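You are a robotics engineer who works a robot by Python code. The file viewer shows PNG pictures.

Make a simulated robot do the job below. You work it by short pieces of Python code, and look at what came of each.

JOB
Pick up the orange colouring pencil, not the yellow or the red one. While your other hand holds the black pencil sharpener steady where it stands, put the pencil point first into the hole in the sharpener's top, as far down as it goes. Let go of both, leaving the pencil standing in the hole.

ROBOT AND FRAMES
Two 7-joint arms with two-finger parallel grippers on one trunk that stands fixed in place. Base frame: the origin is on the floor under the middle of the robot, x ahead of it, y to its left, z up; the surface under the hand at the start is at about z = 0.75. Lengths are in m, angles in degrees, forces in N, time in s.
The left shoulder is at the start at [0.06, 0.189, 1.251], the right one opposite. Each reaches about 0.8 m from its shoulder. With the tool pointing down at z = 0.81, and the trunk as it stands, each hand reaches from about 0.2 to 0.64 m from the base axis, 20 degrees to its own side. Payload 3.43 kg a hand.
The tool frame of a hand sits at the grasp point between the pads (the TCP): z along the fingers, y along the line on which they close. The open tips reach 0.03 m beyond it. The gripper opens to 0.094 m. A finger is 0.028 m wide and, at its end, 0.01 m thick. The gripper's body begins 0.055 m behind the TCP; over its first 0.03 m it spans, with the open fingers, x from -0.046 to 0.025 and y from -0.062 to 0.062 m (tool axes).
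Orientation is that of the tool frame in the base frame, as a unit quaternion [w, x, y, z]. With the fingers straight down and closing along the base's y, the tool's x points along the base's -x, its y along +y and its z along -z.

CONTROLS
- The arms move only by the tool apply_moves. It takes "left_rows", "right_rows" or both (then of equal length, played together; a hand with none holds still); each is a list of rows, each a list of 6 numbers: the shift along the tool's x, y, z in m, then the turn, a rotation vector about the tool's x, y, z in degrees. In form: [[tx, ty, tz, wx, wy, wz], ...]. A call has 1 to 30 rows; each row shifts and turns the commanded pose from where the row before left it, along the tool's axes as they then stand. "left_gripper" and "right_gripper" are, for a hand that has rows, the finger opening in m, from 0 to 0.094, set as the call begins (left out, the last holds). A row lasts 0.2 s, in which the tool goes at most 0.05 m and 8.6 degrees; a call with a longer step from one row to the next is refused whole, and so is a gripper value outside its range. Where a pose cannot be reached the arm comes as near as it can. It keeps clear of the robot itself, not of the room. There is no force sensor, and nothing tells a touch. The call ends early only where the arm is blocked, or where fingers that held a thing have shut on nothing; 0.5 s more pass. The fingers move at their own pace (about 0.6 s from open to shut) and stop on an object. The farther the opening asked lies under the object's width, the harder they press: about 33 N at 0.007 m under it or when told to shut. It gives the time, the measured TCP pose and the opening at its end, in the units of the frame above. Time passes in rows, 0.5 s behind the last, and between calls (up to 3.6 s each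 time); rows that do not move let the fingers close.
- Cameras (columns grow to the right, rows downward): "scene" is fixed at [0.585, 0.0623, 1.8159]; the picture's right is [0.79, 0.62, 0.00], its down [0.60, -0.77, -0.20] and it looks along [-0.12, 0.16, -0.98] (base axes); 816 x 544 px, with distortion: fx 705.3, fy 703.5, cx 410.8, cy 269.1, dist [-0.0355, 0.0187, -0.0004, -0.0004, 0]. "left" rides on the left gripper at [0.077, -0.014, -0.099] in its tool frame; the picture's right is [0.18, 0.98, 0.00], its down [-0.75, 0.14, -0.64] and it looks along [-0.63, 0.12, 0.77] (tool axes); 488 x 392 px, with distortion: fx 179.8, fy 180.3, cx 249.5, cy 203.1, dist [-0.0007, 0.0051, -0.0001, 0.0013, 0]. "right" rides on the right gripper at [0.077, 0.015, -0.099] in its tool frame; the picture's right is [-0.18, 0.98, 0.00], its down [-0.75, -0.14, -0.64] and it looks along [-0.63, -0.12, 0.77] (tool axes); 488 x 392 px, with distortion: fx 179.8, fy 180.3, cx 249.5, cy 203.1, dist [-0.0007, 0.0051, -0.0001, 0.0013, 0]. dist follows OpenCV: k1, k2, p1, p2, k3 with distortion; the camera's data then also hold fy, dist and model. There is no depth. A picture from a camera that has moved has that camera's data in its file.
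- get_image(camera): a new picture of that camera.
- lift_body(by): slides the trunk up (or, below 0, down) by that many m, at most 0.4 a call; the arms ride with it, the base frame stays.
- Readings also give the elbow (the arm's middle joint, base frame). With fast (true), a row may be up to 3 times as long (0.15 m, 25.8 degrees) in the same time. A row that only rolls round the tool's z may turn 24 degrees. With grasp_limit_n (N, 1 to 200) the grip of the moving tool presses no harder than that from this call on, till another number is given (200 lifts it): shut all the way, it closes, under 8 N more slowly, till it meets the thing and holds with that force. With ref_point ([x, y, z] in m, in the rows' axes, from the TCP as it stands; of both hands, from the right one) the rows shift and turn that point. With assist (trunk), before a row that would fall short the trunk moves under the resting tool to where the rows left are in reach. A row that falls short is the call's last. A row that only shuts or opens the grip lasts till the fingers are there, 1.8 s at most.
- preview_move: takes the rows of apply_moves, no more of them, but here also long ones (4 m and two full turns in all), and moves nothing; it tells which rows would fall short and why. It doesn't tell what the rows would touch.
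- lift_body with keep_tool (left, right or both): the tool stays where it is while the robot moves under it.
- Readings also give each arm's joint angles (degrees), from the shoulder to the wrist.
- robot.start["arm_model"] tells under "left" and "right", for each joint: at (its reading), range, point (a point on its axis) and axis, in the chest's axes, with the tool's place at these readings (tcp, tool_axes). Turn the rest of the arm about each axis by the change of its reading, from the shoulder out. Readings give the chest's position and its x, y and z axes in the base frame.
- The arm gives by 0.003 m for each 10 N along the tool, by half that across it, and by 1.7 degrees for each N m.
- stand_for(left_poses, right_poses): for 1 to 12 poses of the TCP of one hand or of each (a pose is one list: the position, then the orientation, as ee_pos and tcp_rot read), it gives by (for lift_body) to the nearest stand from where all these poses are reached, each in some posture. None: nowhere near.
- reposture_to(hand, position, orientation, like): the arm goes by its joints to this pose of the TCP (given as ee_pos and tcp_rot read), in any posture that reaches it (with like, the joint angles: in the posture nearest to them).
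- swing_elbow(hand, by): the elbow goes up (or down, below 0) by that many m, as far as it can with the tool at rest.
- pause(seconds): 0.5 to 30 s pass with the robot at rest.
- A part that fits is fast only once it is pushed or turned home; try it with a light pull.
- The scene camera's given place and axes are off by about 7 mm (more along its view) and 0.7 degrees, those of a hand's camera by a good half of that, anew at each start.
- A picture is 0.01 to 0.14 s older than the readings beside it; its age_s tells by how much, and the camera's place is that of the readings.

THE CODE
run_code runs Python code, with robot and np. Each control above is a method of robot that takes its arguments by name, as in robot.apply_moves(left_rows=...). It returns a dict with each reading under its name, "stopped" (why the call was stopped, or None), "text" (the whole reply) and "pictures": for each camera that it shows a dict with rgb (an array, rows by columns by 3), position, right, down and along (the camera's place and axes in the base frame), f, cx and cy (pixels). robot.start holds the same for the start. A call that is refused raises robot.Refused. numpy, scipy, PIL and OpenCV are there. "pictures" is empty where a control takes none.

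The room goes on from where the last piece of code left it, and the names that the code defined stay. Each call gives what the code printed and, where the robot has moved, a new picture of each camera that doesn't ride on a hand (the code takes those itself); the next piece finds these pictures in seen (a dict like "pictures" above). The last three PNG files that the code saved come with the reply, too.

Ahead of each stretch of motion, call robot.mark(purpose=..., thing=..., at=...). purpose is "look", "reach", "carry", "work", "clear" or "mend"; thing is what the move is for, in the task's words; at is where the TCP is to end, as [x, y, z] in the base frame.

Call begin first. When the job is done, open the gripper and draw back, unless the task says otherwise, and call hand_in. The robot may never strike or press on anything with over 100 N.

Request:
begin()

```text
The code runs in /workdir/runs/start0.
time_s: 0.0
left_ee_pos: [0.2908, 0.4386, 1.0912]
left_tcp_rot: [-0.001, 0.0, 1.0, -0.001]
left_gripper_width: 0.0943
left_joint angles: [47.2, 16.7, 19.7, 111.7, 0.0, 31.8, -47.2]
left_elbow: [0.1739, 0.3129, 1.5098]
right_ee_pos: [0.407, -0.2776, 1.0324]
right_tcp_rot: [-0.001, -0.001, 1.0, 0.0]
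right_gripper_width: 0.0939
right_joint angles: [14.3, 20.1, 34.1, 98.9, 0.0, 26.9, -14.3]
right_elbow: [0.254, -0.2362, 1.4649]
trunk travel left (down, up): [-0.823, 0.167]
chest position: [0.0013, 0.0004, 1.2505]
chest axes: [[1.0, -0.0002, -0.0012], [0.0002, 1.0, -0.0005], [0.0012, 0.0005, 1.0]]
at 0 s; pictures: scene
```

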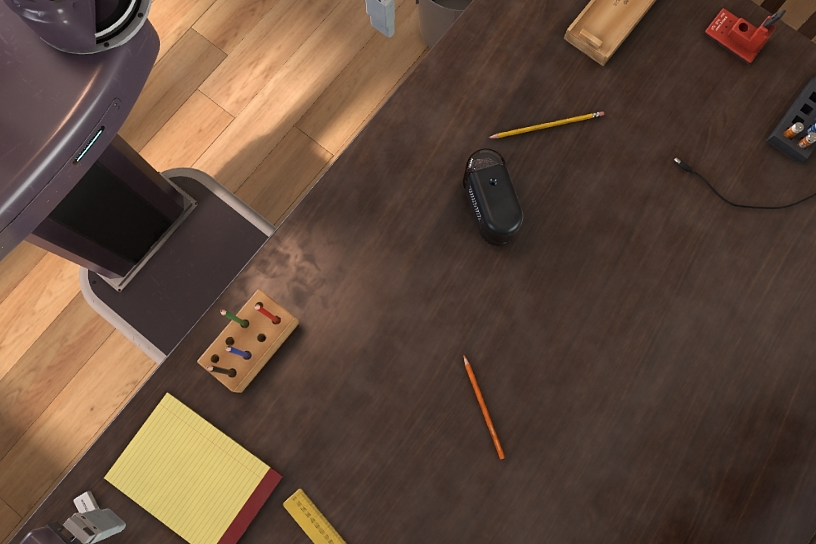

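```python
import numpy as np, cv2
from PIL import Image
print(robot.start.keys())
print(robot.start['text'])
print(robot.start['arm_model'])
s=robot.start['pictures']['scene']
print({k:v for k,v in s.items() if k!='rgb'})
im=Image.fromarray(s['rgb'])
im.crop((440,130,560,260)).resize((960,1040),Image.BICUBIC).save('a.png')
im.crop((430,340,550,470)).resize((960,1040),Image.BICUBIC).save('b.png')
L=robot.get_image(camera='left');R=robot.get_image(camera='right')
print(L['text'],R['text'])
Image.fromarray(np.hstack([L['pictures']['left']['rgb'],R['pictures']['right']['rgb']])).resize((1952,784),Image.BICUBIC).save('c.png')
```

```text
dict_keys(['stopped', 'text', 'time_s', 'left_ee_pos', 'left_tcp_rot', 'left_gripper_width', 'left_joint angles', 'left_elbow', 'right_ee_pos', 'right_tcp_rot', 'right_gripper_width', 'right_joint angles', 'right_elbow', 'trunk travel left (down, up)', 'chest position', 'chest axes', 'pictures', 'arm_model'])
time_s: 0.0
left_ee_pos: [0.2908, 0.4386, 1.0912]
left_tcp_rot: [-0.001, 0.0, 1.0, -0.001]
left_gripper_width: 0.0943
left_joint angles: [47.2, 16.7, 19.7, 111.7, 0.0, 31.8, -47.2]
left_elbow: [0.1739, 0.3129, 1.5098]
right_ee_pos: [0.407, -0.2776, 1.0324]
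right_tcp_rot: [-0.001, -0.001, 1.0, 0.0]
right_gripper_width: 0.0939
right_joint angles: [14.3, 20.1, 34.1, 98.9, 0.0, 26.9, -14.3]
right_elbow: [0.254, -0.2362, 1.4649]
trunk travel left (down, up): [-0.823, 0.167]
chest position: [0.0013, 0.0004, 1.2505]
chest axes: [[1.0, -0.0002, -0.0012], [0.0002, 1.0, -0.0005], [0.0012, 0.0005, 1.0]]
{'left': {'at': [47.21, 16.72, 19.74, 111.75, 0.01, 31.78, -47.23], 'range': [[-129.0, 129.0], [-18.0, 155.0], [-26.0, 95.0], [2.0, 147.0], [-164.0, 164.0], [-115.0, 55.0], [-172.0, 172.0]], 'point': [[0.0586, 0.1883, -0.0994], [0.0585, 0.1883, 0.0006], [0.0893, 0.2217, 0.1527], [0.1722, 0.3114, 0.2599], [0.2233, 0.3665, 0.2047], [0.2893, 0.4377, 0.0484], [0.2894, 0.4377, -0.0216]], 'axis': [[-0.0012, -0.0005, 1.0], [-0.7338, 0.6793, -0.0006], [-0.7338, 0.6793, -0.0006], [-0.7338, 0.6793, -0.0006], [-0.3589, -0.387, 0.8494], [-0.7339, 0.6792, -0.0007], [-0.0013, -0.0005, 1.0]], 'slides': [False, False, False, False, False, False, False], 'tcp': [0.2896, 0.4378, -0.1566], 'tool_axes': [[-1.0, 0.0003, -0.0013], [0.0003, 1.0, 0.0005], [0.0013, 0.0005, -1.0]]}, 'right': {'at': [14.34, 20.08, 34.1, 98.87, 0.0, 26.94, -14.34], 'range': [[-129.0, 129.0], [-18.0, 155.0], [-26.0, 95.0], [2.0, 147.0], [-164.0, 164.0], [-115.0, 55.0], [-172.0, 172.0]], 'point': [[0.0586, -0.1894, -0.0996], [0.0585, -0.1894, 0.0004], [0.1111, -0.203, 0.1496], [0.2554, -0.2399, 0.2145], [0.3234, -0.2572, 0.1532], [0.4044, -0.2778, -0.0107], [0.4045, -0.2778, -0.0807]], 'axis': [[0.0012, 0.0005, -1.0], [0.2476, 0.9689, 0.0007], [0.2476, 0.9689, 0.0007], [0.2476, 0.9689, 0.0007], [0.4403, -0.1118, -0.8909], [0.2476, 0.9689, 0.0008], [0.0015, 0.0004, -1.0]], 'slides': [False, False, False, False, False, False, False], 'tcp': [0.4047, -0.2777, -0.2157], 'tool_axes': [[-1.0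, 0.0, -0.0015], [0.0, 1.0, 0.0004], [0.0015, 0.0004, -1.0]]}}
{'position': array([0.585 , 0.0623, 1.8159]), 'right': array([0.7877, 0.616 , 0.    ]), 'down': array([ 0.6039, -0.7722, -0.1974]), 'along': array([-0.1216,  0.1555, -0.9803]), 'f': 705.3, 'cx': 410.8, 'cy': 269.1, 'fy': 703.5, 'dist': array([-0.0355,  0.0187, -0.0004, -0.0004,  0.    ]), 'model': 'radial', 'age_s': 0.041}
taken taken
at 0 s; pictures: a.png, b.png, c.png
```

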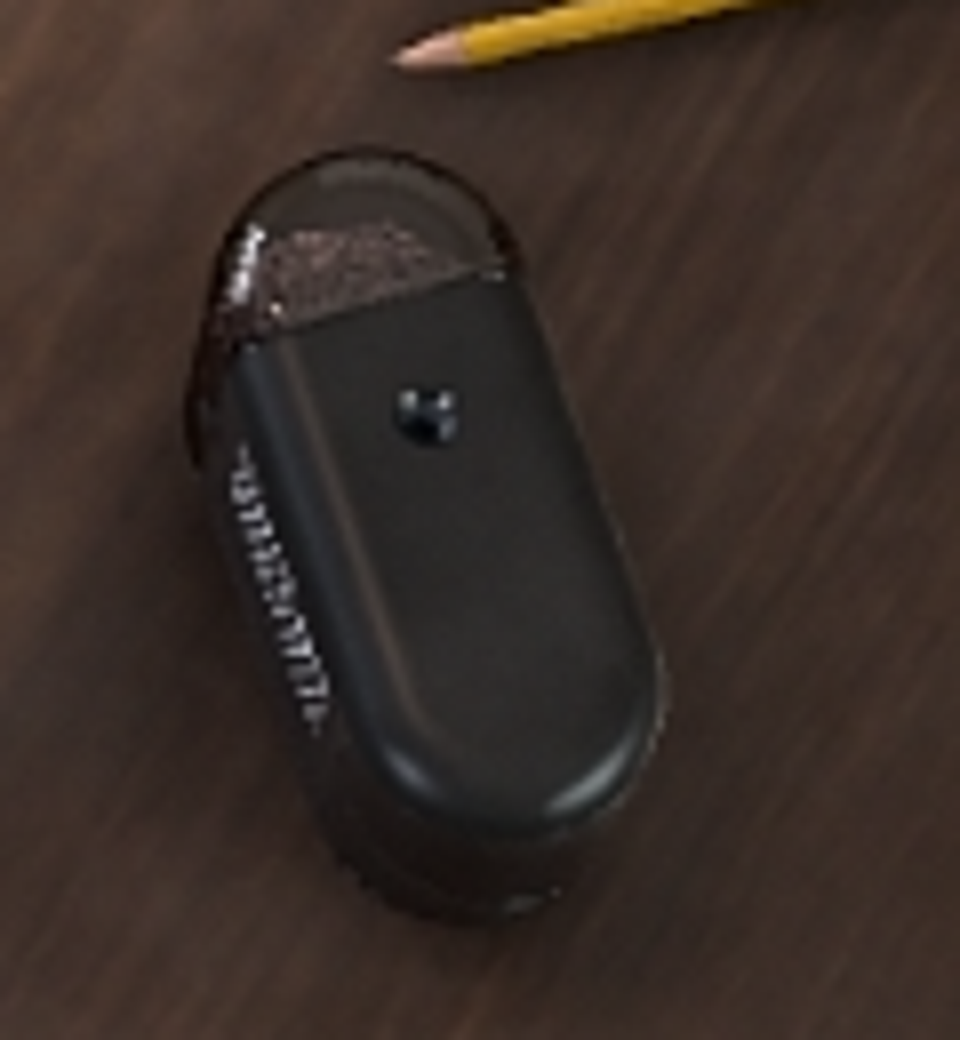

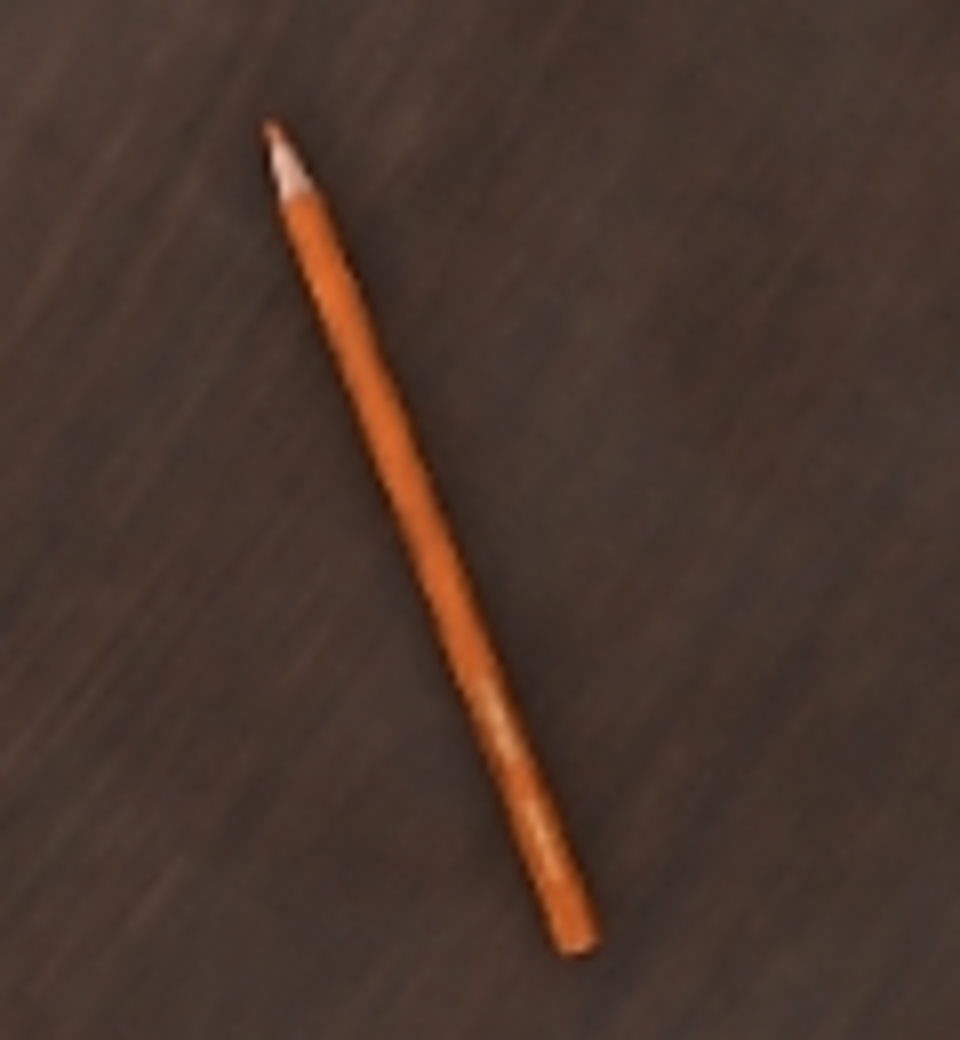

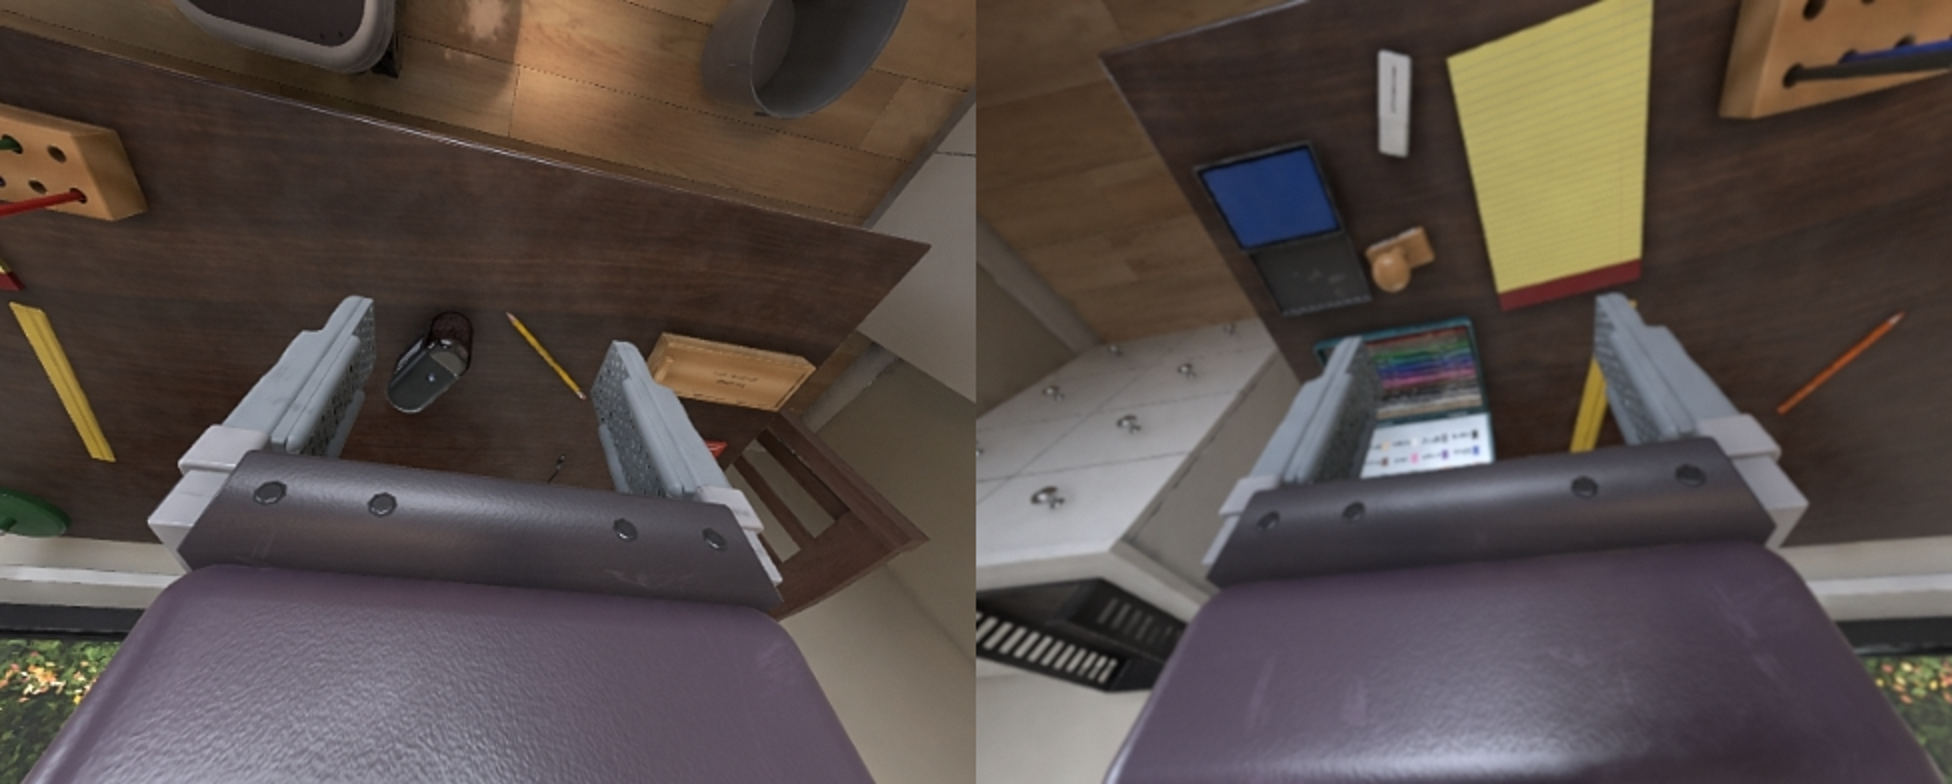

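```python
from scipy.spatial.transform import Rotation as Rot
def K(p): return np.array([[p['f'],0,p['cx']],[0,p.get('fy',p['f']),p['cy']],[0,0,1.]])
def Rc(p): return np.array([p['right'],p['down'],p['along']]).T
def ray(p,u,v):
    n=cv2.undistortPoints(np.array([[[u,v]]],float),K(p),np.array(p['dist'],float))[0,0]
    d=Rc(p)@np.array([n[0],n[1],1]); return np.array(p['position'],float),d/np.linalg.norm(d)
def onz(p,u,v,z):
    o,d=ray(p,u,v); return o+d*(z-o[2])/d[2]
def proj(p,X):
    X=np.atleast_2d(np.array(X,float)); c=(X-p['position'])@Rc(p)
    return cv2.projectPoints(c,np.zeros(3),np.zeros(3),K(p),np.array(p['dist'],float))[0][:,0]
def tri(rs):
    A=np.zeros((3,3));b=np.zeros(3)
    for o,d in rs:
        M=np.eye(3)-np.outer(d,d);A+=M;b+=M@o
    X=np.linalg.solve(A,b)
    return X,[np.linalg.norm(np.cross(X-o,d)) for o,d in rs]
def crop(p,box,name,sc=8,gain=1.0,pts=None):
    im=np.clip(255*(p['rgb']/255.)**(1/gain),0,255).astype(np.uint8)
    im=Image.fromarray(im).crop(box).resize(((box[2]-box[0])*sc,(box[3]-box[1])*sc),Image.BICUBIC)
    a=np.array(im).copy()
    st=10 if sc>=6 else 20
    for u in range(-(-box[0]//st)*st,box[2],st):
        x=int((u+.5-box[0])*sc); cv2.line(a,(x,0),(x,10),(0,255,0),1); cv2.putText(a,str(u),(x+2,22),0,0.4,(0,255,0),1)
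    for v in range(-(-box[1]//st)*st,box[3],st):
        y=int((v+.5-box[1])*sc); cv2.line(a,(0,y),(10,y),(0,255,0),1); cv2.putText(a,str(v),(12,y+4),0,0.4,(0,255,0),1)
    if pts is not None:
        for u,v in pts: cv2.drawMarker(a,(int((u+.5-box[0])*sc),int((v+.5-box[1])*sc)),(0,255,255),cv2.MARKER_CROSS,9,1)
    Image.fromarray(a).save(name)
S0=robot.start['pictures']['scene'];L0=L['pictures']['left'];R0=R['pictures']['right']
print({k:v for k,v in L0.items() if k!='rgb'})
print({k:v for k,v in R0.items() if k!='rgb'})
f=lambda x,y,b,sc=8:(b[0]+x/sc-.5,b[1]+y/sc-.5)
tipS=f(270,120,(430,340));endS=f(580,950,(430,340));holeS=f(428,417,(440,130))
print(onz(S0,*tipS,.754),onz(S0,*endS,.754),onz(S0,*holeS,.82))
crop(L0,(85,65,160,115),'a.png',14,1.5)
crop(R0,(430,65,488,115),'b.png',14,1.2)
```

```text
{'position': array([0.2149, 0.4247, 1.1923]), 'right': array([-1.843e-01,  9.829e-01,  8.000e-04]), 'down': array([0.7537, 0.1409, 0.642 ]), 'along': array([ 0.6308,  0.119 , -0.7668]), 'f': 179.8, 'cx': 249.5, 'cy': 203.1, 'fy': 180.3, 'dist': array([-0.0007,  0.0051, -0.0001,  0.0013,  0.    ]), 'model': 'radial', 'age_s': 0.043}
{'position': array([ 0.3296, -0.2621,  1.1329]), 'right': array([ 1.850e-01,  9.828e-01, -7.000e-04]), 'down': array([ 0.7544, -0.1416,  0.641 ]), 'along': array([ 0.6298, -0.1191, -0.7676]), 'f': 179.8, 'cx': 249.5, 'cy': 203.1, 'fy': 180.3, 'dist': array([-0.0007,  0.0051, -0.0001,  0.0013,  0.    ]), 'model': 'radial', 'age_s': 0.04}
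[0.5960105  0.17599511 0.754     ] [0.73250047 0.09013853 0.754     ] [0.47573923 0.39937299 0.82      ]
at 0 s; pictures: a.png, b.png
```

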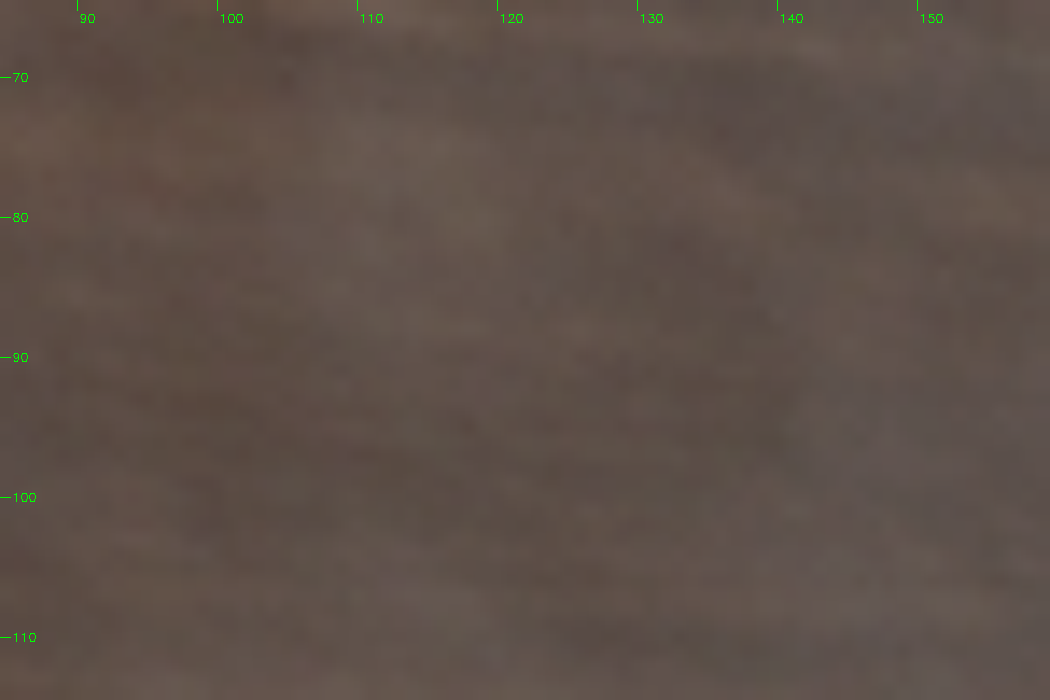

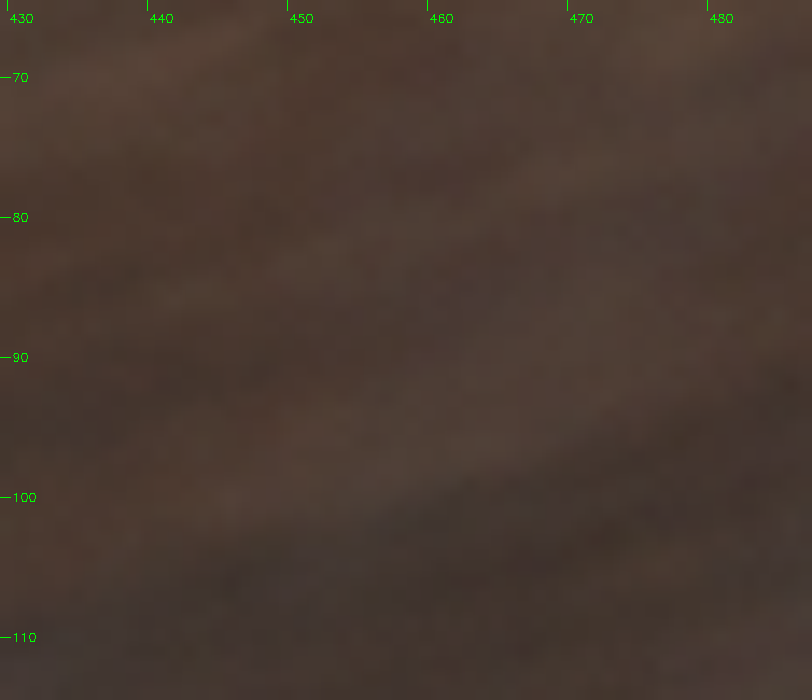

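```python
crop(L0,(180,140,305,215),'a.png',10,1.6)
crop(R0,(390,145,475,215),'b.png',12,1.2)
crop(S0,(450,100,620,260),'c.png',6,1.6)
```

```text
at 0 s; pictures: a.png, b.png, c.png
```

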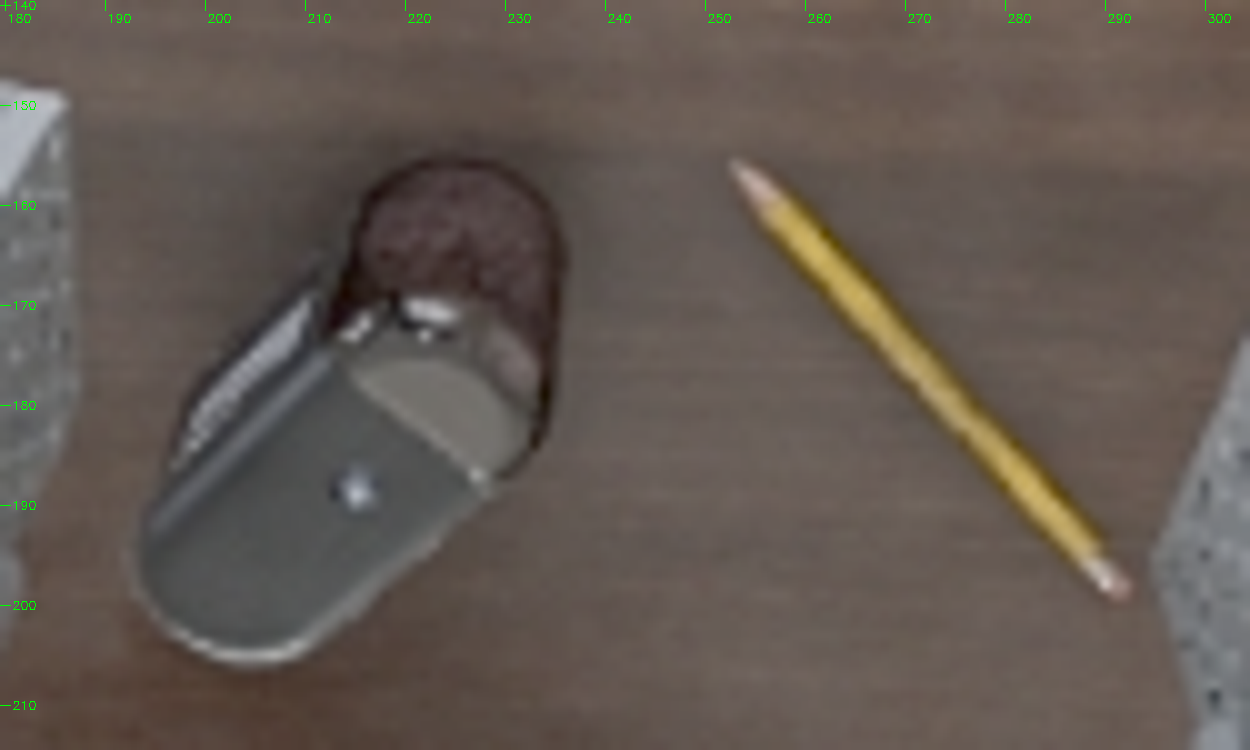

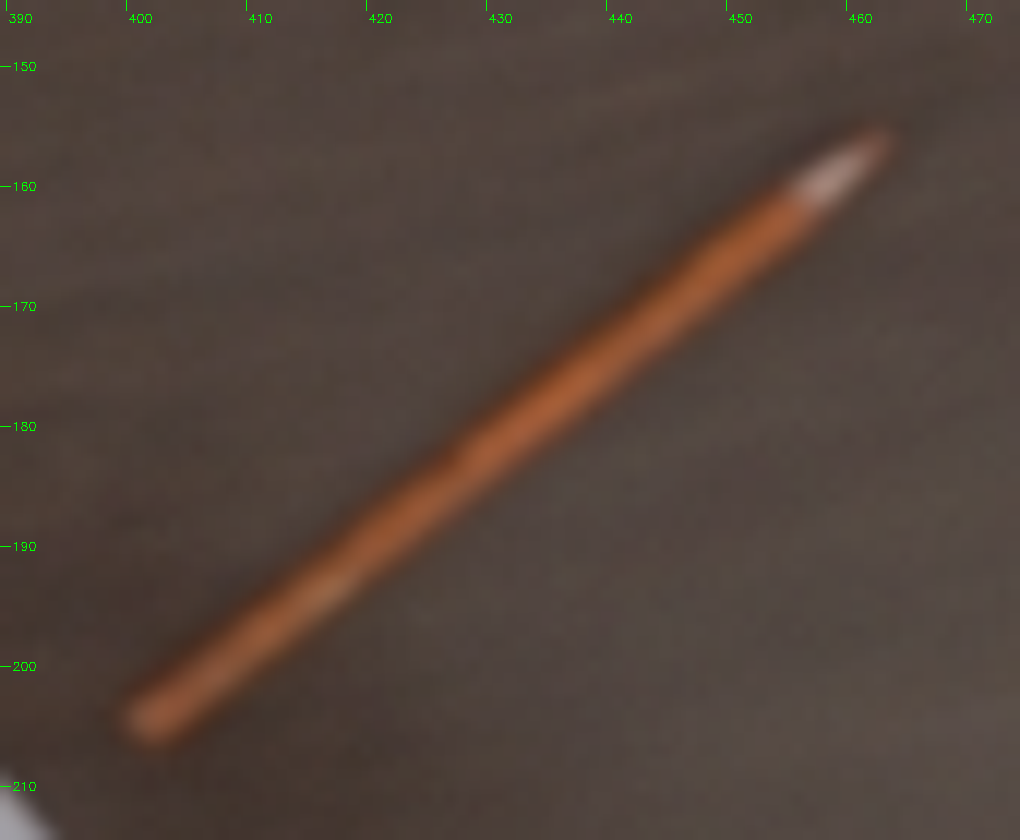

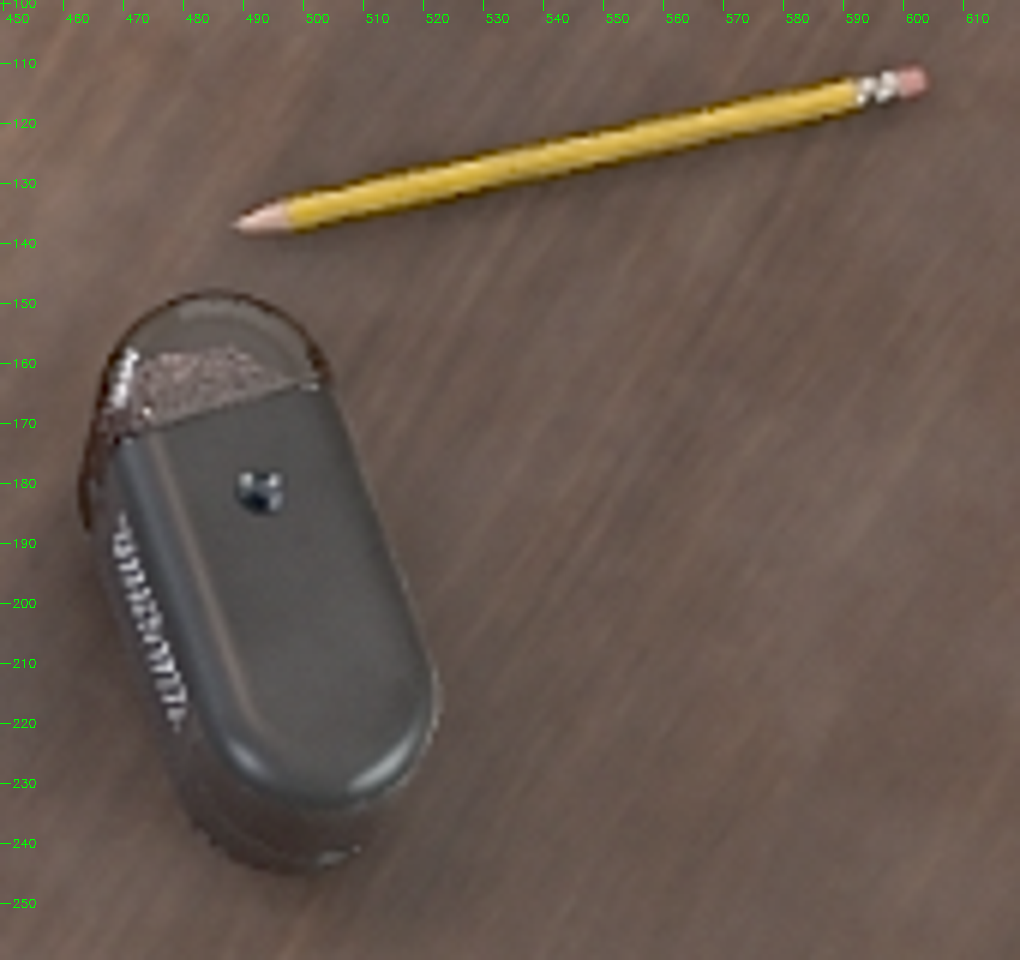

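```python
np.set_printoptions(precision=4,suppress=True)
print('tip',tri([ray(S0,*tipS),ray(R0,464,155.5)]),onz(R0,464,155.5,.754))
print('end',tri([ray(S0,*endS),ray(R0,401,205.3)]),onz(R0,401,205.3,.754))
print('hole',tri([ray(S0,492.8,181.5),ray(L0,215,188.5)]))
print('ytip',tri([ray(S0,488,137),ray(L0,252.5,155.5)]))
print('yend',tri([ray(S0,604,112.6),ray(L0,292,199)]))
print('corner',tri([ray(S0,502,163.5),ray(L0,227.5,187.3)]))
for z in (.82,.83):
  for nm,uv in dict(front=(483,148),back=(506,233),l=(468,173),r=(504.5,162.5),r2=(521.5,210),l2=(484,222)).items(): print(z,nm,onz(S0,*uv,z))
for nm,uv in dict(block1=(258,290),block2=(299,323),block3=(240,393),block4=(197,361),red=(277,320),redtop=(257,305),green=(245,323),blue=(247,355),black=(233,373),ruler=(300,489),cable=(677,160),box=(604,64),box2=(565,38),edge1=(470,5),edge2=(10,535)).items(): print(nm,onz(S0,*uv,.75))
```

```text
tip (array([0.5958, 0.1765, 0.7506]), [np.float64(0.0002742353009667277), np.float64(0.00027423530096685653)]) [0.5932 0.1728 0.754 ]
end (array([0.7319, 0.0916, 0.7491]), [np.float64(0.0018320767850800229), np.float64(0.0018320767850799659)]) [0.7253 0.0882 0.754 ]
hole (array([0.4768, 0.3912, 0.8393]), [np.float64(0.001732034224265119), np.float64(0.0017320342242650758)])
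ytip (array([0.4166, 0.4733, 0.7555]), [np.float64(0.0031112201566107934), np.float64(0.003111220156610785)])
yend (array([0.5395, 0.6254, 0.7495]), [np.float64(0.003170078065945355), np.float64(0.0031700780659452716)])
corner (array([0.4703, 0.4213, 0.8368]), [np.float64(0.0029041262852835654), np.float64(0.0029041262852834847)])
0.82 front [0.4325 0.4325 0.82  ]
0.82 back [0.5376 0.3481 0.82  ]
0.82 l [0.4385 0.3873 0.82  ]
0.82 r [0.4714 0.4339 0.82  ]
0.82 r2 [0.5348 0.3901 0.82  ]
0.82 l2 [0.5024 0.3416 0.82  ]
0.83 front [0.434  0.4288 0.83  ]
0.83 back [0.5381 0.3452 0.83  ]
0.83 l [0.44  0.384 0.83 ]
0.83 r [0.4725 0.4302 0.83  ]
0.83 r2 [0.5353 0.3869 0.83  ]
0.83 l2 [0.5032 0.3388 0.83  ]
block1 [0.2883 0.0611 0.75  ]
block2 [0.3706 0.0607 0.75  ]
block3 [ 0.3685 -0.0748  0.75  ]
block4 [ 0.2863 -0.0787  0.75  ]
red [0.3412 0.0436 0.75  ]
redtop [0.3022 0.0424 0.75  ]
green [0.3058 0.01   0.75  ]
blue [ 0.3399 -0.0251  0.75  ]
black [ 0.3408 -0.0587  0.75  ]
ruler [ 0.5275 -0.126   0.75  ]
cable [0.6785 0.6345 0.75  ]
box [0.4907 0.6995 0.75  ]
box2 [0.4128 0.698  0.75  ]
edge1 [0.2522 0.6491 0.75  ]
edge2 [ 0.2383 -0.437   0.75  ]
at 0 s; pictures: none, as the robot has not moved
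```

```python
def hv(d): return np.array([np.cos(np.radians(d)),np.sin(np.radians(d)),0])
UP=np.array([0,0,1.])
def frame(z,x):
    z=z/np.linalg.norm(z); x=x-z*(x@z); x/=np.linalg.norm(x); return np.array([x,np.cross(z,x),z]).T
def quat(M): q=Rot.from_matrix(M).as_quat(); return [q[3],q[0],q[1],q[2]]
def mat(q): return Rot.from_quat([q[1],q[2],q[3],q[0]]).as_matrix()
def P(p,M): return [float(a) for a in list(p)+quat(M)]
sn=lambda a:np.sin(np.radians(a)); cs=lambda a:np.cos(np.radians(a))
tip=np.array([.596,.176,.754]); e=hv(-32)
def pitched(head,p,camfar=True):
    z=-UP*cs(p)+hv(head)*sn(p); x=hv(head)*cs(p)+UP*sn(p)
    return frame(z,x if camfar else -x)
for hand in ('right','left'):
  for a in (.05,.10):
    for t in (0,10,20):
        M=pitched(-32,t,hand=='left'); p=tip+e*a-M[:,2]*.025
        r=robot.stand_for(**{hand+'_poses':[P(p,M)]}); print(hand,a,t,r['text'].replace('\n',' | '))
hole=np.array([.477,.391,.839])
for hand in ('right','left'):
  for hd,p_ in ((-35,0),(-35,75),(145,60)):
    M=pitched(hd,p_); r=robot.stand_for(**{hand+'_poses':[P(hole-UP*.03,M)]}); print('sharp',hand,hd,p_,r['text'].replace('\n',' | '))
for b in (50,55,60,70):
    M=pitched(55,b,False); r=robot.stand_for(right_poses=[P(hole+UP*h-M[:,2]*.012,M) for h in (.06,.14)]); print('ins',b,r['text'].replace('\n',' | '))
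pts=[]
ML=mat(robot.start['left_tcp_rot']);pL=np.array(robot.start['left_ee_pos'])
for y in (-.047,.047):
    for x in (-.014,0,.014):
        for z in (.03,.015,0,-.015): pts.append(pL+ML@np.array([x,y,z]))
crop(L0,(100,135,200,235),'a.png',10,1.2,proj(L0,pts))
crop(L0,(280,160,380,260),'b.png',10,1.2,proj(L0,pts))
```

```text
right 0.05 0 by: None
right 0.05 10 by: None
right 0.05 20 by: None
right 0.1 0 by: None
right 0.1 10 by: None
right 0.1 20 by: None
left 0.05 0 by: None
left 0.05 10 by: -0.2
left 0.05 20 by: -0.3
left 0.1 0 by: None
left 0.1 10 by: None
left 0.1 20 by: -0.3
sharp right -35 0 by: None
sharp right -35 75 by: None
sharp right 145 60 by: None
sharp left -35 0 by: -0.2
sharp left -35 75 by: -0.2
sharp left 145 60 by: None
ins 50 by: -0.2
ins 55 by: -0.2
ins 60 by: -0.2
ins 70 by: -0.2
at 0 s; pictures: scene, a.png, b.png
```

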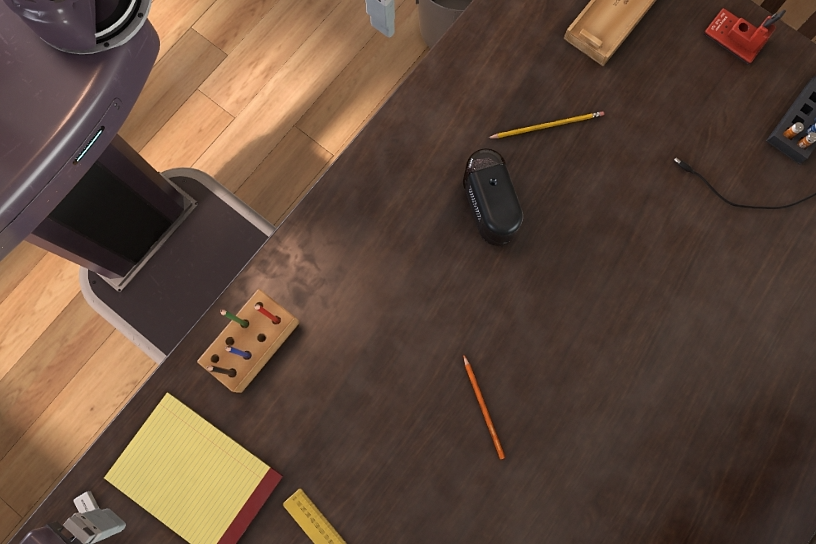

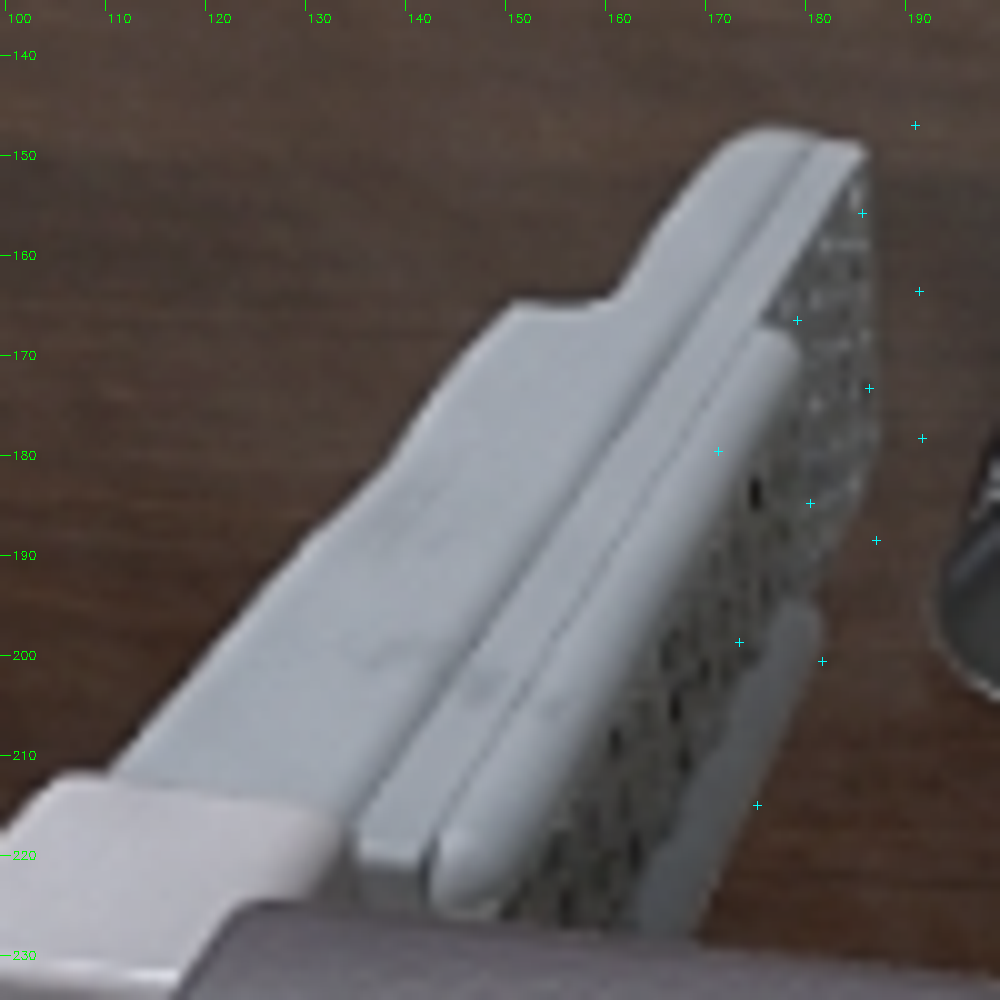

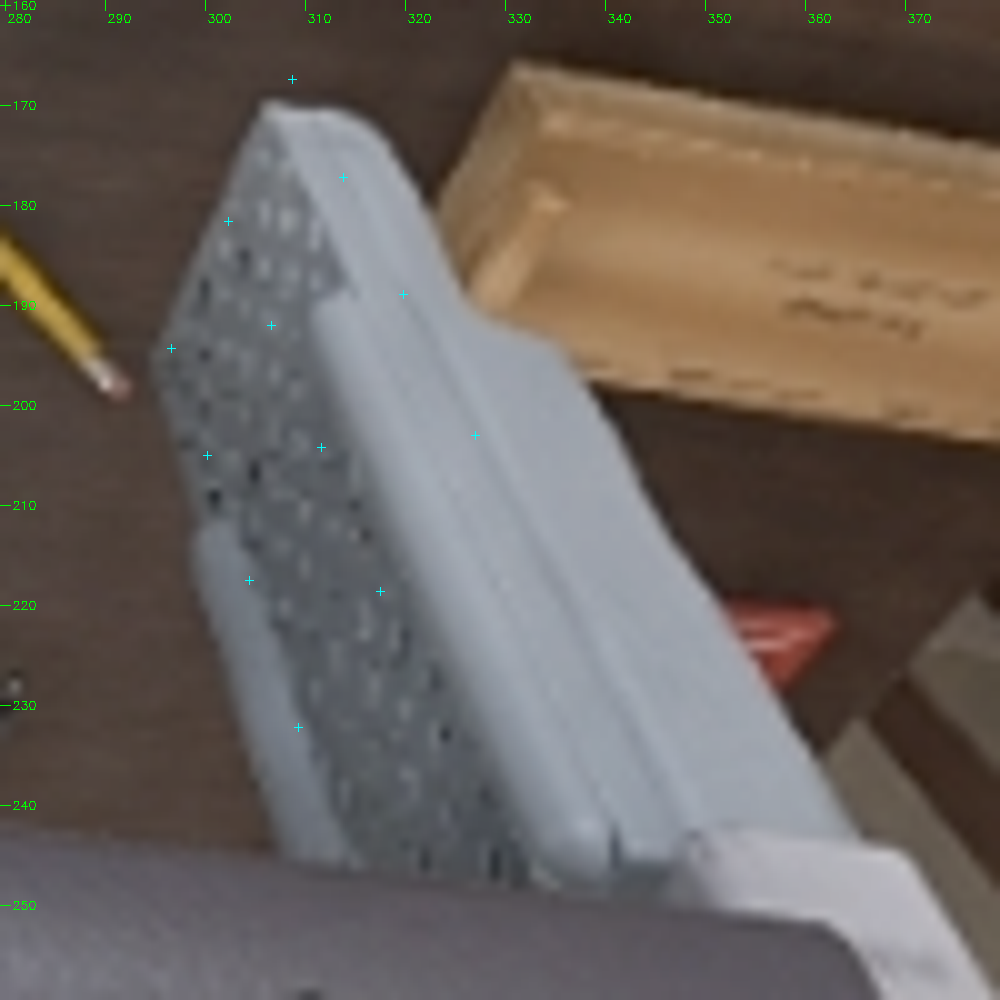

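```python
from scipy.optimize import least_squares
from scipy.spatial.transform import Slerp
AM=robot.start['arm_model']
def fk(h,q,dz=0):
    m=AM[h];T=np.eye(4);pts=[]
    for i in range(7):
        a=np.array(m['axis'][i]);p=np.array(m['point'][i]);pts.append(T[:3,:3]@p+T[:3,3])
        Ri=Rot.from_rotvec(a/np.linalg.norm(a)*np.radians(q[i]-m['at'][i])).as_matrix()
        Ti=np.eye(4);Ti[:3,:3]=Ri;Ti[:3,3]=p-Ri@p;T=T@Ti
    o=np.array([.0013,.0004,1.2505+dz])
    return T[:3,:3]@m['tcp']+T[:3,3]+o,T[:3,:3]@np.array(m['tool_axes']).T,np.array(pts)+o
def ik(h,p,M,q0,dz):
    rg=np.array(AM[h]['range']);q0=np.clip(q0,rg[:,0]+.01,rg[:,1]-.01)
    def res(q):
        a,B,_=fk(h,q,dz);return np.r_[(a-p)*1000,np.degrees(Rot.from_matrix(B.T@M).as_rotvec())*3,(q-q0)*.01]
    r=least_squares(res,q0,bounds=(rg[:,0],rg[:,1]));return r.x,np.linalg.norm(r.fun[:6])
def ease(n,a=.25):
    s=(np.arange(n)+.5)/n; v=np.minimum(1,np.minimum(s,1-s)/a); return np.cumsum(v)/v.sum()
def bez(ps,s):
    ps=[np.array(p,float) for p in ps]
    while len(ps)>1: ps=[a*(1-s)+b*s for a,b in zip(ps[:-1],ps[1:])]
    return ps[0]
def path(ps,M0,M1,n,rs=(0,1),a=.25):
    sl=Slerp([0,1],Rot.from_matrix([M0,M1]))
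    return [(bez(ps,s),sl(np.clip((s-rs[0])/(rs[1]-rs[0]),0,1)).as_matrix()) for s in ease(n,a)]
def rows(p,M,pl):
    out=[]
    for q,N in pl:
        out.append([float(v) for v in np.r_[M.T@(q-p),np.degrees(Rot.from_matrix(M.T@N).as_rotvec())]]);p,M=q,N
    return out
def mx(r): r=np.array(r);return np.linalg.norm(r[:,:3],axis=1).max().round(4),np.linalg.norm(r[:,3:],axis=1).max().round(2)
def pose(r,h): return np.array(r[h+'_ee_pos']),mat(r[h+'_tcp_rot'])
def sim(h,q,pl,dz,every=5):
    for i,(p,M) in enumerate(pl):
        q,er=ik(h,p,M,np.array(q,float),dz)
        if i%every==every-1 or i==len(pl)-1 or er>.5: print(' ',h,i,p.round(3),q.round(0),round(er,2),'elb',fk(h,q,dz)[2][3].round(2),'wr',fk(h,q,dz)[2][5].round(2))
    return q
dz=-.14;t=13;beta=55;phi=32
pL,ML=pose(robot.start,'left');pR,MR=pose(robot.start,'right')
Mg=pitched(-32,t);pg=tip+e*.048-Mg[:,2]*.027
q=sim('left',AM['left']['at'],path([pL+UP*dz,pg-Mg[:,2]*.15,pg],ML,Mg,20),dz)
Mh=pitched(-32,t+90-phi);dtip=hv(148)*sn(phi)-UP*cs(phi);G=np.array([.57,.18,1.0]);ph=G+dtip*.065-Mh[:,2]*.027
q=sim('left',q,path([pg,pg+UP*.1,ph],Mg,Mh,10),dz)
Ms=pitched(-35,75);ps_=hole-hv(-35)*.005-UP*.035
q=sim('left',q,path([ph,ps_+UP*.15,ps_],Mh,Ms,10),dz)
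MRh=frame(hv(58)*sn(beta)+dtip*cs(beta),dtip)
q=sim('right',AM['right']['at'],[(pR,MR)],dz)
q=sim('right',q,path([pR,G-MRh[:,2]*.15,G],MR,MRh,15),dz)
Mi=pitched(55,beta,False)
q=sim('right',q,path([G,hole+UP*.16,hole+UP*.06],MRh,Mi,10),dz)
```

```text
left 4 [0.387 0.357 0.94 ] [ 29.  24.  18. 105.   4.  35.  -8.] 0.0 elb [0.23 0.28 1.35] wr [0.39 0.37 1.14]
  left 9 [0.532 0.234 0.896] [ 9. 45. 12. 82. 13. 40. 55.] 0.0 elb [0.32 0.23 1.28] wr [0.52 0.26 1.1 ]
  left 14 [0.614 0.167 0.826] [  1.  66.   6.  62.  14.  38. 112.] 0.0 elb [0.37 0.19 1.19] wr [0.58 0.2  1.03]
  left 19 [0.632 0.154 0.78 ] [ -1.  76.   4.  55.  12.  35. 140.] 0.0 elb [0.38 0.18 1.15] wr [0.59 0.18 0.98]
  left 4 [0.603 0.168 0.874] [ 7. 29. 61. 52. 83. 25. 67.] 0.0 elb [0.29 0.22 1.22] wr [0.49 0.24 1.03]
  left 9 [0.519 0.212 0.954] [ 23.  -4.  95.  57. 110.  55.  32.] 1.67 elb [0.19 0.25 1.23] wr [0.36 0.31 1.02]
  left 0 [0.517 0.221 0.954] [ 24.  -4.  95.  57. 108.  55.  33.] 3.86 elb [0.19 0.25 1.23] wr [0.35 0.32 1.02]
  left 1 [0.51  0.248 0.952] [ 28.  -4.  95.  55. 104.  55.  35.] 10.42 elb [0.19 0.26 1.23] wr [0.35 0.34 1.03]
  left 2 [0.5   0.288 0.945] [34. -3. 95. 52. 98. 55. 37.] 20.86 elb [0.18 0.27 1.23] wr [0.34 0.37 1.03]
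  left 3 [0.491 0.321 0.934] [38.  1. 95. 48. 94. 55. 38.] 30.15 elb [0.18 0.28 1.22] wr [0.33 0.4  1.02]
  left 4 [0.484 0.348 0.916] [41.  5. 95. 44. 92. 55. 38.] 37.97 elb [0.18 0.3  1.21] wr [0.32 0.42 1.01]
  left 5 [0.479 0.369 0.894] [44. 11. 95. 38. 90. 55. 37.] 44.24 elb [0.19 0.31 1.19] wr [0.32 0.44 0.99]
  left 6 [0.475 0.384 0.867] [45. 20. 89. 39. 90. 55. 34.] 48.99 elb [0.2  0.33 1.18] wr [0.32 0.45 0.97]
  left 7 [0.473 0.392 0.834] [46. 30. 84. 37. 90. 55. 31.] 52.34 elb [0.21 0.34 1.15] wr [0.32 0.46 0.94]
  left 8 [0.473 0.394 0.812] [46. 35. 83. 32. 90. 55. 30.] 53.8 elb [0.21 0.34 1.13] wr [0.32 0.46 0.91]
  left 9 [0.473 0.394 0.804] [46. 37. 83. 30. 90. 55. 30.] 54.2 elb [0.21 0.34 1.13] wr [0.32 0.46 0.91]
  right 0 [ 0.407 -0.278  1.032] [ 14.   7.  24. 100.  -0.  50. -14.] 0.0 elb [ 0.19 -0.22  1.39] wr [ 0.41 -0.28  1.24]
  right 4 [ 0.474 -0.11   1.046] [ -4.  12.  23.  92.  21.  46. -20.] 0.0 elb [ 0.21 -0.18  1.38] wr [ 0.45 -0.16  1.24]
  right 9 [0.547 0.093 1.032] [-18.  29.  28.  70.  59.  41. -52.] 0.0 elb [ 0.28 -0.12  1.31] wr [ 0.5  -0.04  1.18]
  right 14 [0.57 0.18 1.  ] [-22.  44.  31.  51.  82.  47. -77.] 0.0 elb [ 0.31 -0.09  1.23] wr [0.53 0.   1.1 ]
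  right 4 [0.5   0.338 0.974] [-45.  50.  29.  45.  85.  19. -78.] 0.0 elb [0.26 0.01 1.21] wr [0.43 0.18 1.09]
  right 9 [0.477 0.391 0.899] [-54.  66.  22.  36.  79.   1. -80.] 0.0 elb [0.24 0.06 1.14] wr [0.38 0.25 1.02]
at 0 s; pictures: none, as the robot has not moved
```

```python
dz=-.14;t=13;beta=55;phi=28
Mg=pitched(-32,t,False);pg=tip+e*.048-Mg[:,2]*.027
q=sim('left',AM['left']['at'],path([pL+UP*dz,pg-Mg[:,2]*.15,pg],ML,Mg,10),dz)
for p_ in (70,75,80):
  Ms=pitched(-35,p_)
  for q0 in ([48,30,40,90,-70,-75,-160],[48,40,80,30,-90,-75,-150],[48,50,10,100,-70,-75,-160]):
    qq,er=ik('left',ps_,Ms,np.array(q0,float),dz);print(p_,qq.round(),round(er,2),fk('left',qq,dz)[2][[3,5]].round(3).tolist())
hL=0
Mh=pitched(hL,t+90-phi,False);dtip=hv(hL+180)*sn(phi)-UP*cs(phi);G=np.array([.58,.19,1.02]);ph=G+dtip*.065-Mh[:,2]*.027
q=sim('left',q,path([pg,pg+UP*.1,ph],Mg,Mh,12),dz,1)
m=hv(hL)*cs(phi)-UP*sn(phi)
for g in (10,20,30):
    n=hv(hL+90)*cs(g)+m*sn(g)
    MRh=frame(n*sn(beta)+dtip*cs(beta),dtip);print(g,MRh[:,2])
    q=sim('right',[14,7,24,100,0,50,-14],path([pR,G-MRh[:,2]*.15,G],MR,MRh,10),dz)
```

```text
left 4 [0.532 0.234 0.896] [  7.  42.  15.  85.   6.  34. -28.] 0.0 elb [0.32 0.22 1.29] wr [0.51 0.24 1.1 ]
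  left 9 [0.632 0.154 0.78 ] [ -1.  74.   7.  53.  12.  35. -40.] 0.0 elb [0.37 0.18 1.14] wr [0.59 0.18 0.98]
70 [  51.   65.   33.   66.  -92.  -70. -162.] 0.0 [[0.246, 0.419, 1.124], [0.315, 0.504, 0.874]]
70 [  51.   53.   71.   25.  -97.  -71. -147.] 0.0 [[0.209, 0.374, 1.089], [0.315, 0.504, 0.874]]
70 [  51.   75.   10.   82.  -91.  -70. -167.] 0.0 [[0.257, 0.433, 1.131], [0.315, 0.504, 0.874]]
75 [  52.   68.   33.   63.  -91.  -75. -163.] 0.0 [[0.243, 0.422, 1.107], [0.311, 0.507, 0.857]]
75 [  52.   57.   69.   23.  -95.  -75. -149.] 0.0 [[0.208, 0.377, 1.074], [0.311, 0.507, 0.857]]
75 [  52.   78.   10.   80.  -90.  -75. -167.] 0.0 [[0.255, 0.436, 1.114], [0.311, 0.507, 0.857]]
80 [  52.   72.   32.   60.  -90.  -80. -164.] 0.0 [[0.241, 0.424, 1.09], [0.308, 0.51, 0.84]]
80 [  52.   62.   67.   21.  -93.  -80. -150.] 0.0 [[0.207, 0.38, 1.058], [0.308, 0.51, 0.84]]
80 [  52.   81.   10.   77.  -90.  -80. -168.] 0.0 [[0.252, 0.438, 1.097], [0.308, 0.51, 0.84]]
  left 0 [0.632 0.154 0.784] [ -1.  73.   8.  55.  13.  33. -40.] 0.0 elb [0.37 0.18 1.15] wr [0.59 0.18 0.98]
  left 1 [0.631 0.154 0.795] [ -1.  68.  11.  59.  17.  27. -43.] 0.0 elb [0.37 0.18 1.17] wr [0.58 0.18 0.99]
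  left 2 [0.629 0.155 0.813] [ -1.  60.  18.  65.  27.  18. -51.] 0.0 elb [0.36 0.19 1.19] wr [0.55 0.18 1.  ]
  left 3 [0.623 0.157 0.835] [ -0.  44.  40.  58.  46.  12. -67.] 0.01 elb [0.33 0.19 1.21] wr [0.52 0.19 1.01]
  left 4 [0.615 0.159 0.856] [  0.  29.  68.  42.  59.  10. -77.] 0.01 elb [0.29 0.19 1.2 ] wr [0.49 0.19 1.02]
  left 5 [0.605 0.163 0.878] [  0.  15.  92.  26.  68.   9. -83.] 0.01 elb [0.24 0.19 1.18] wr [0.46 0.19 1.02]
  left 6 [0.591 0.167 0.899] [   0.    6.   95.   37.  139.   11. -151.] 0.04 elb [0.23 0.19 1.2 ] wr [0.43 0.19 1.03]
  left 7 [0.575 0.173 0.919] [   1.   -1.   95.   49.  163.   22. -172.] 0.85 elb [0.21 0.19 1.22] wr [0.4  0.19 1.03]
  left 8 [0.556 0.179 0.94 ] [   3.   -7.   95.   60.  164.   33. -172.] 8.62 elb [0.2  0.2  1.24] wr [0.37 0.2  1.03]
  left 9 [0.539 0.185 0.956] [   5.  -11.   95.   68.  164.   42. -172.] 15.02 elb [0.19 0.2  1.25] wr [0.35 0.21 1.03]
  left 10 [0.527 0.189 0.966] [   6.  -14.   95.   73.  164.   48. -171.] 18.52 elb [0.18 0.2  1.25] wr [0.33 0.22 1.03]
  left 11 [0.523 0.19  0.97 ] [   6.  -14.   95.   74.  164.   50. -171.] 19.62 elb [0.18 0.2  1.26] wr [0.33 0.22 1.03]
10 [-0.1437  0.8067 -0.5732]
  right 4 [0.548 0.013 1.066] [-13.  45. -12.  86.  33.  55. -36.] 4.66 elb [ 0.28 -0.14  1.34] wr [ 0.53 -0.08  1.24]
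  right 5 [0.567 0.07  1.062] [-16.  51. -12.  78.  41.  55. -44.] 9.67 elb [ 0.3  -0.12  1.31] wr [ 0.55 -0.05  1.22]
  right 6 [0.578 0.12  1.052] [-19.  57. -12.  71.  50.  55. -54.] 15.65 elb [ 0.32 -0.1   1.29] wr [ 0.56 -0.02  1.2 ]
  right 7 [0.582 0.162 1.036] [-21.  63. -12.  66.  58.  55. -65.] 22.96 elb [ 0.33 -0.09  1.26] wr [0.57 0.01 1.17]
  right 8 [0.581 0.183 1.024] [-23.  66. -12.  64.  62.  55. -72.] 28.13 elb [ 0.33 -0.08  1.24] wr [0.57 0.02 1.15]
  right 9 [0.58 0.19 1.02] [-23.  67. -12.  63.  64.  55. -74.] 29.99 elb [ 0.33 -0.07  1.23] wr [0.57 0.03 1.14]
20 [-0.0219  0.7698 -0.638 ]
  right 4 [0.538 0.015 1.071] [-14.  32.  10.  75.  28.  55. -27.] 0.01 elb [ 0.27 -0.14  1.34] wr [ 0.52 -0.07  1.26]
  right 6 [0.571 0.122 1.055] [-20.  56. -12.  70.  43.  55. -44.] 2.39 elb [ 0.31 -0.1   1.29] wr [ 0.56 -0.01  1.21]
  right 7 [0.579 0.163 1.038] [-22.  63. -12.  64.  51.  55. -54.] 5.85 elb [ 0.32 -0.08  1.26] wr [0.57 0.02 1.18]
  right 8 [0.58  0.184 1.025] [-23.  67. -12.  61.  56.  55. -61.] 8.62 elb [ 0.33 -0.07  1.24] wr [0.57 0.03 1.16]
  right 9 [0.58 0.19 1.02] [-23.  68. -12.  60.  58.  55. -63.] 9.68 elb [ 0.33 -0.07  1.23] wr [0.57 0.03 1.15]
30 [ 0.0924  0.7094 -0.6987]
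  right 4 [0.53  0.02  1.076] [-17.  26.  16.  73.  24.  53. -19.] 0.0 elb [ 0.25 -0.13  1.35] wr [ 0.5  -0.06  1.26]
  right 9 [0.58 0.19 1.02] [-25.  55.  12.  45.  50.  52. -50.] 0.0 elb [ 0.32 -0.07  1.23] wr [0.56 0.04 1.16]
at 0 s; pictures: none, as the robot has not moved
```

```python
t=13
Mg=pitched(-32,t,False);pg=tip+e*.048-Mg[:,2]*.027
robot.mark(purpose='reach',thing='orange colouring pencil',at=[float(v) for v in pg])
r=robot.lift_body(by=-.12,keep_tool='right');print(r['text'])
last=r
def shot(c):
    return robot.get_image(camera=c)['pictures'][c]
L1=shot('left');L1['tcp']=pose(r,'left');L0['tcp']=pose(robot.start,'left');R0['tcp']=pose(robot.start,'right')
crop(L1,(0,0,488,300),'a.png',3,1.4)
pL,ML=pose(r,'left')
pre=pg-Mg[:,2]*.055
pl=path([pL,(pL+pre)/2+UP*.055,pre],ML,Mg,14)
rw=rows(pL,ML,pl);print(mx(rw),pre)
print(robot.preview_move(left_rows=rw+[[0,0,.055,0,0,0]])['text'])
```

```text
time_s: 2.4
left_ee_pos: [0.2925, 0.4385, 0.973]
left_tcp_rot: [-0.001, 0.0, 1.0, -0.001]
left_gripper_width: 0.0943
left_joint angles: [47.1, 16.1, 21.7, 110.4, -0.1, 31.9, -47.1]
left_elbow: [0.1742, 0.3113, 1.3913]
right_ee_pos: [0.4074, -0.2772, 1.0329]
right_tcp_rot: [-0.001, -0.001, 1.0, -0.001]
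right_gripper_width: 0.0939
right_joint angles: [14.3, 7.5, 26.7, 99.7, -0.1, 46.1, -14.2]
right_elbow: [0.1932, -0.2231, 1.4039]
trunk travel left (down, up): [-0.703, 0.287]
chest position: [0.0019, -0.0, 1.1324]
chest axes: [[1.0, 0.0, -0.0012], [0.0, 1.0, -0.0005], [0.0012, 0.0005, 1.0]]
(np.float64(0.0454), np.float64(3.26)) [0.6211 0.1603 0.8339]
every row is in reach
at 2 s; pictures: scene, a.png
```

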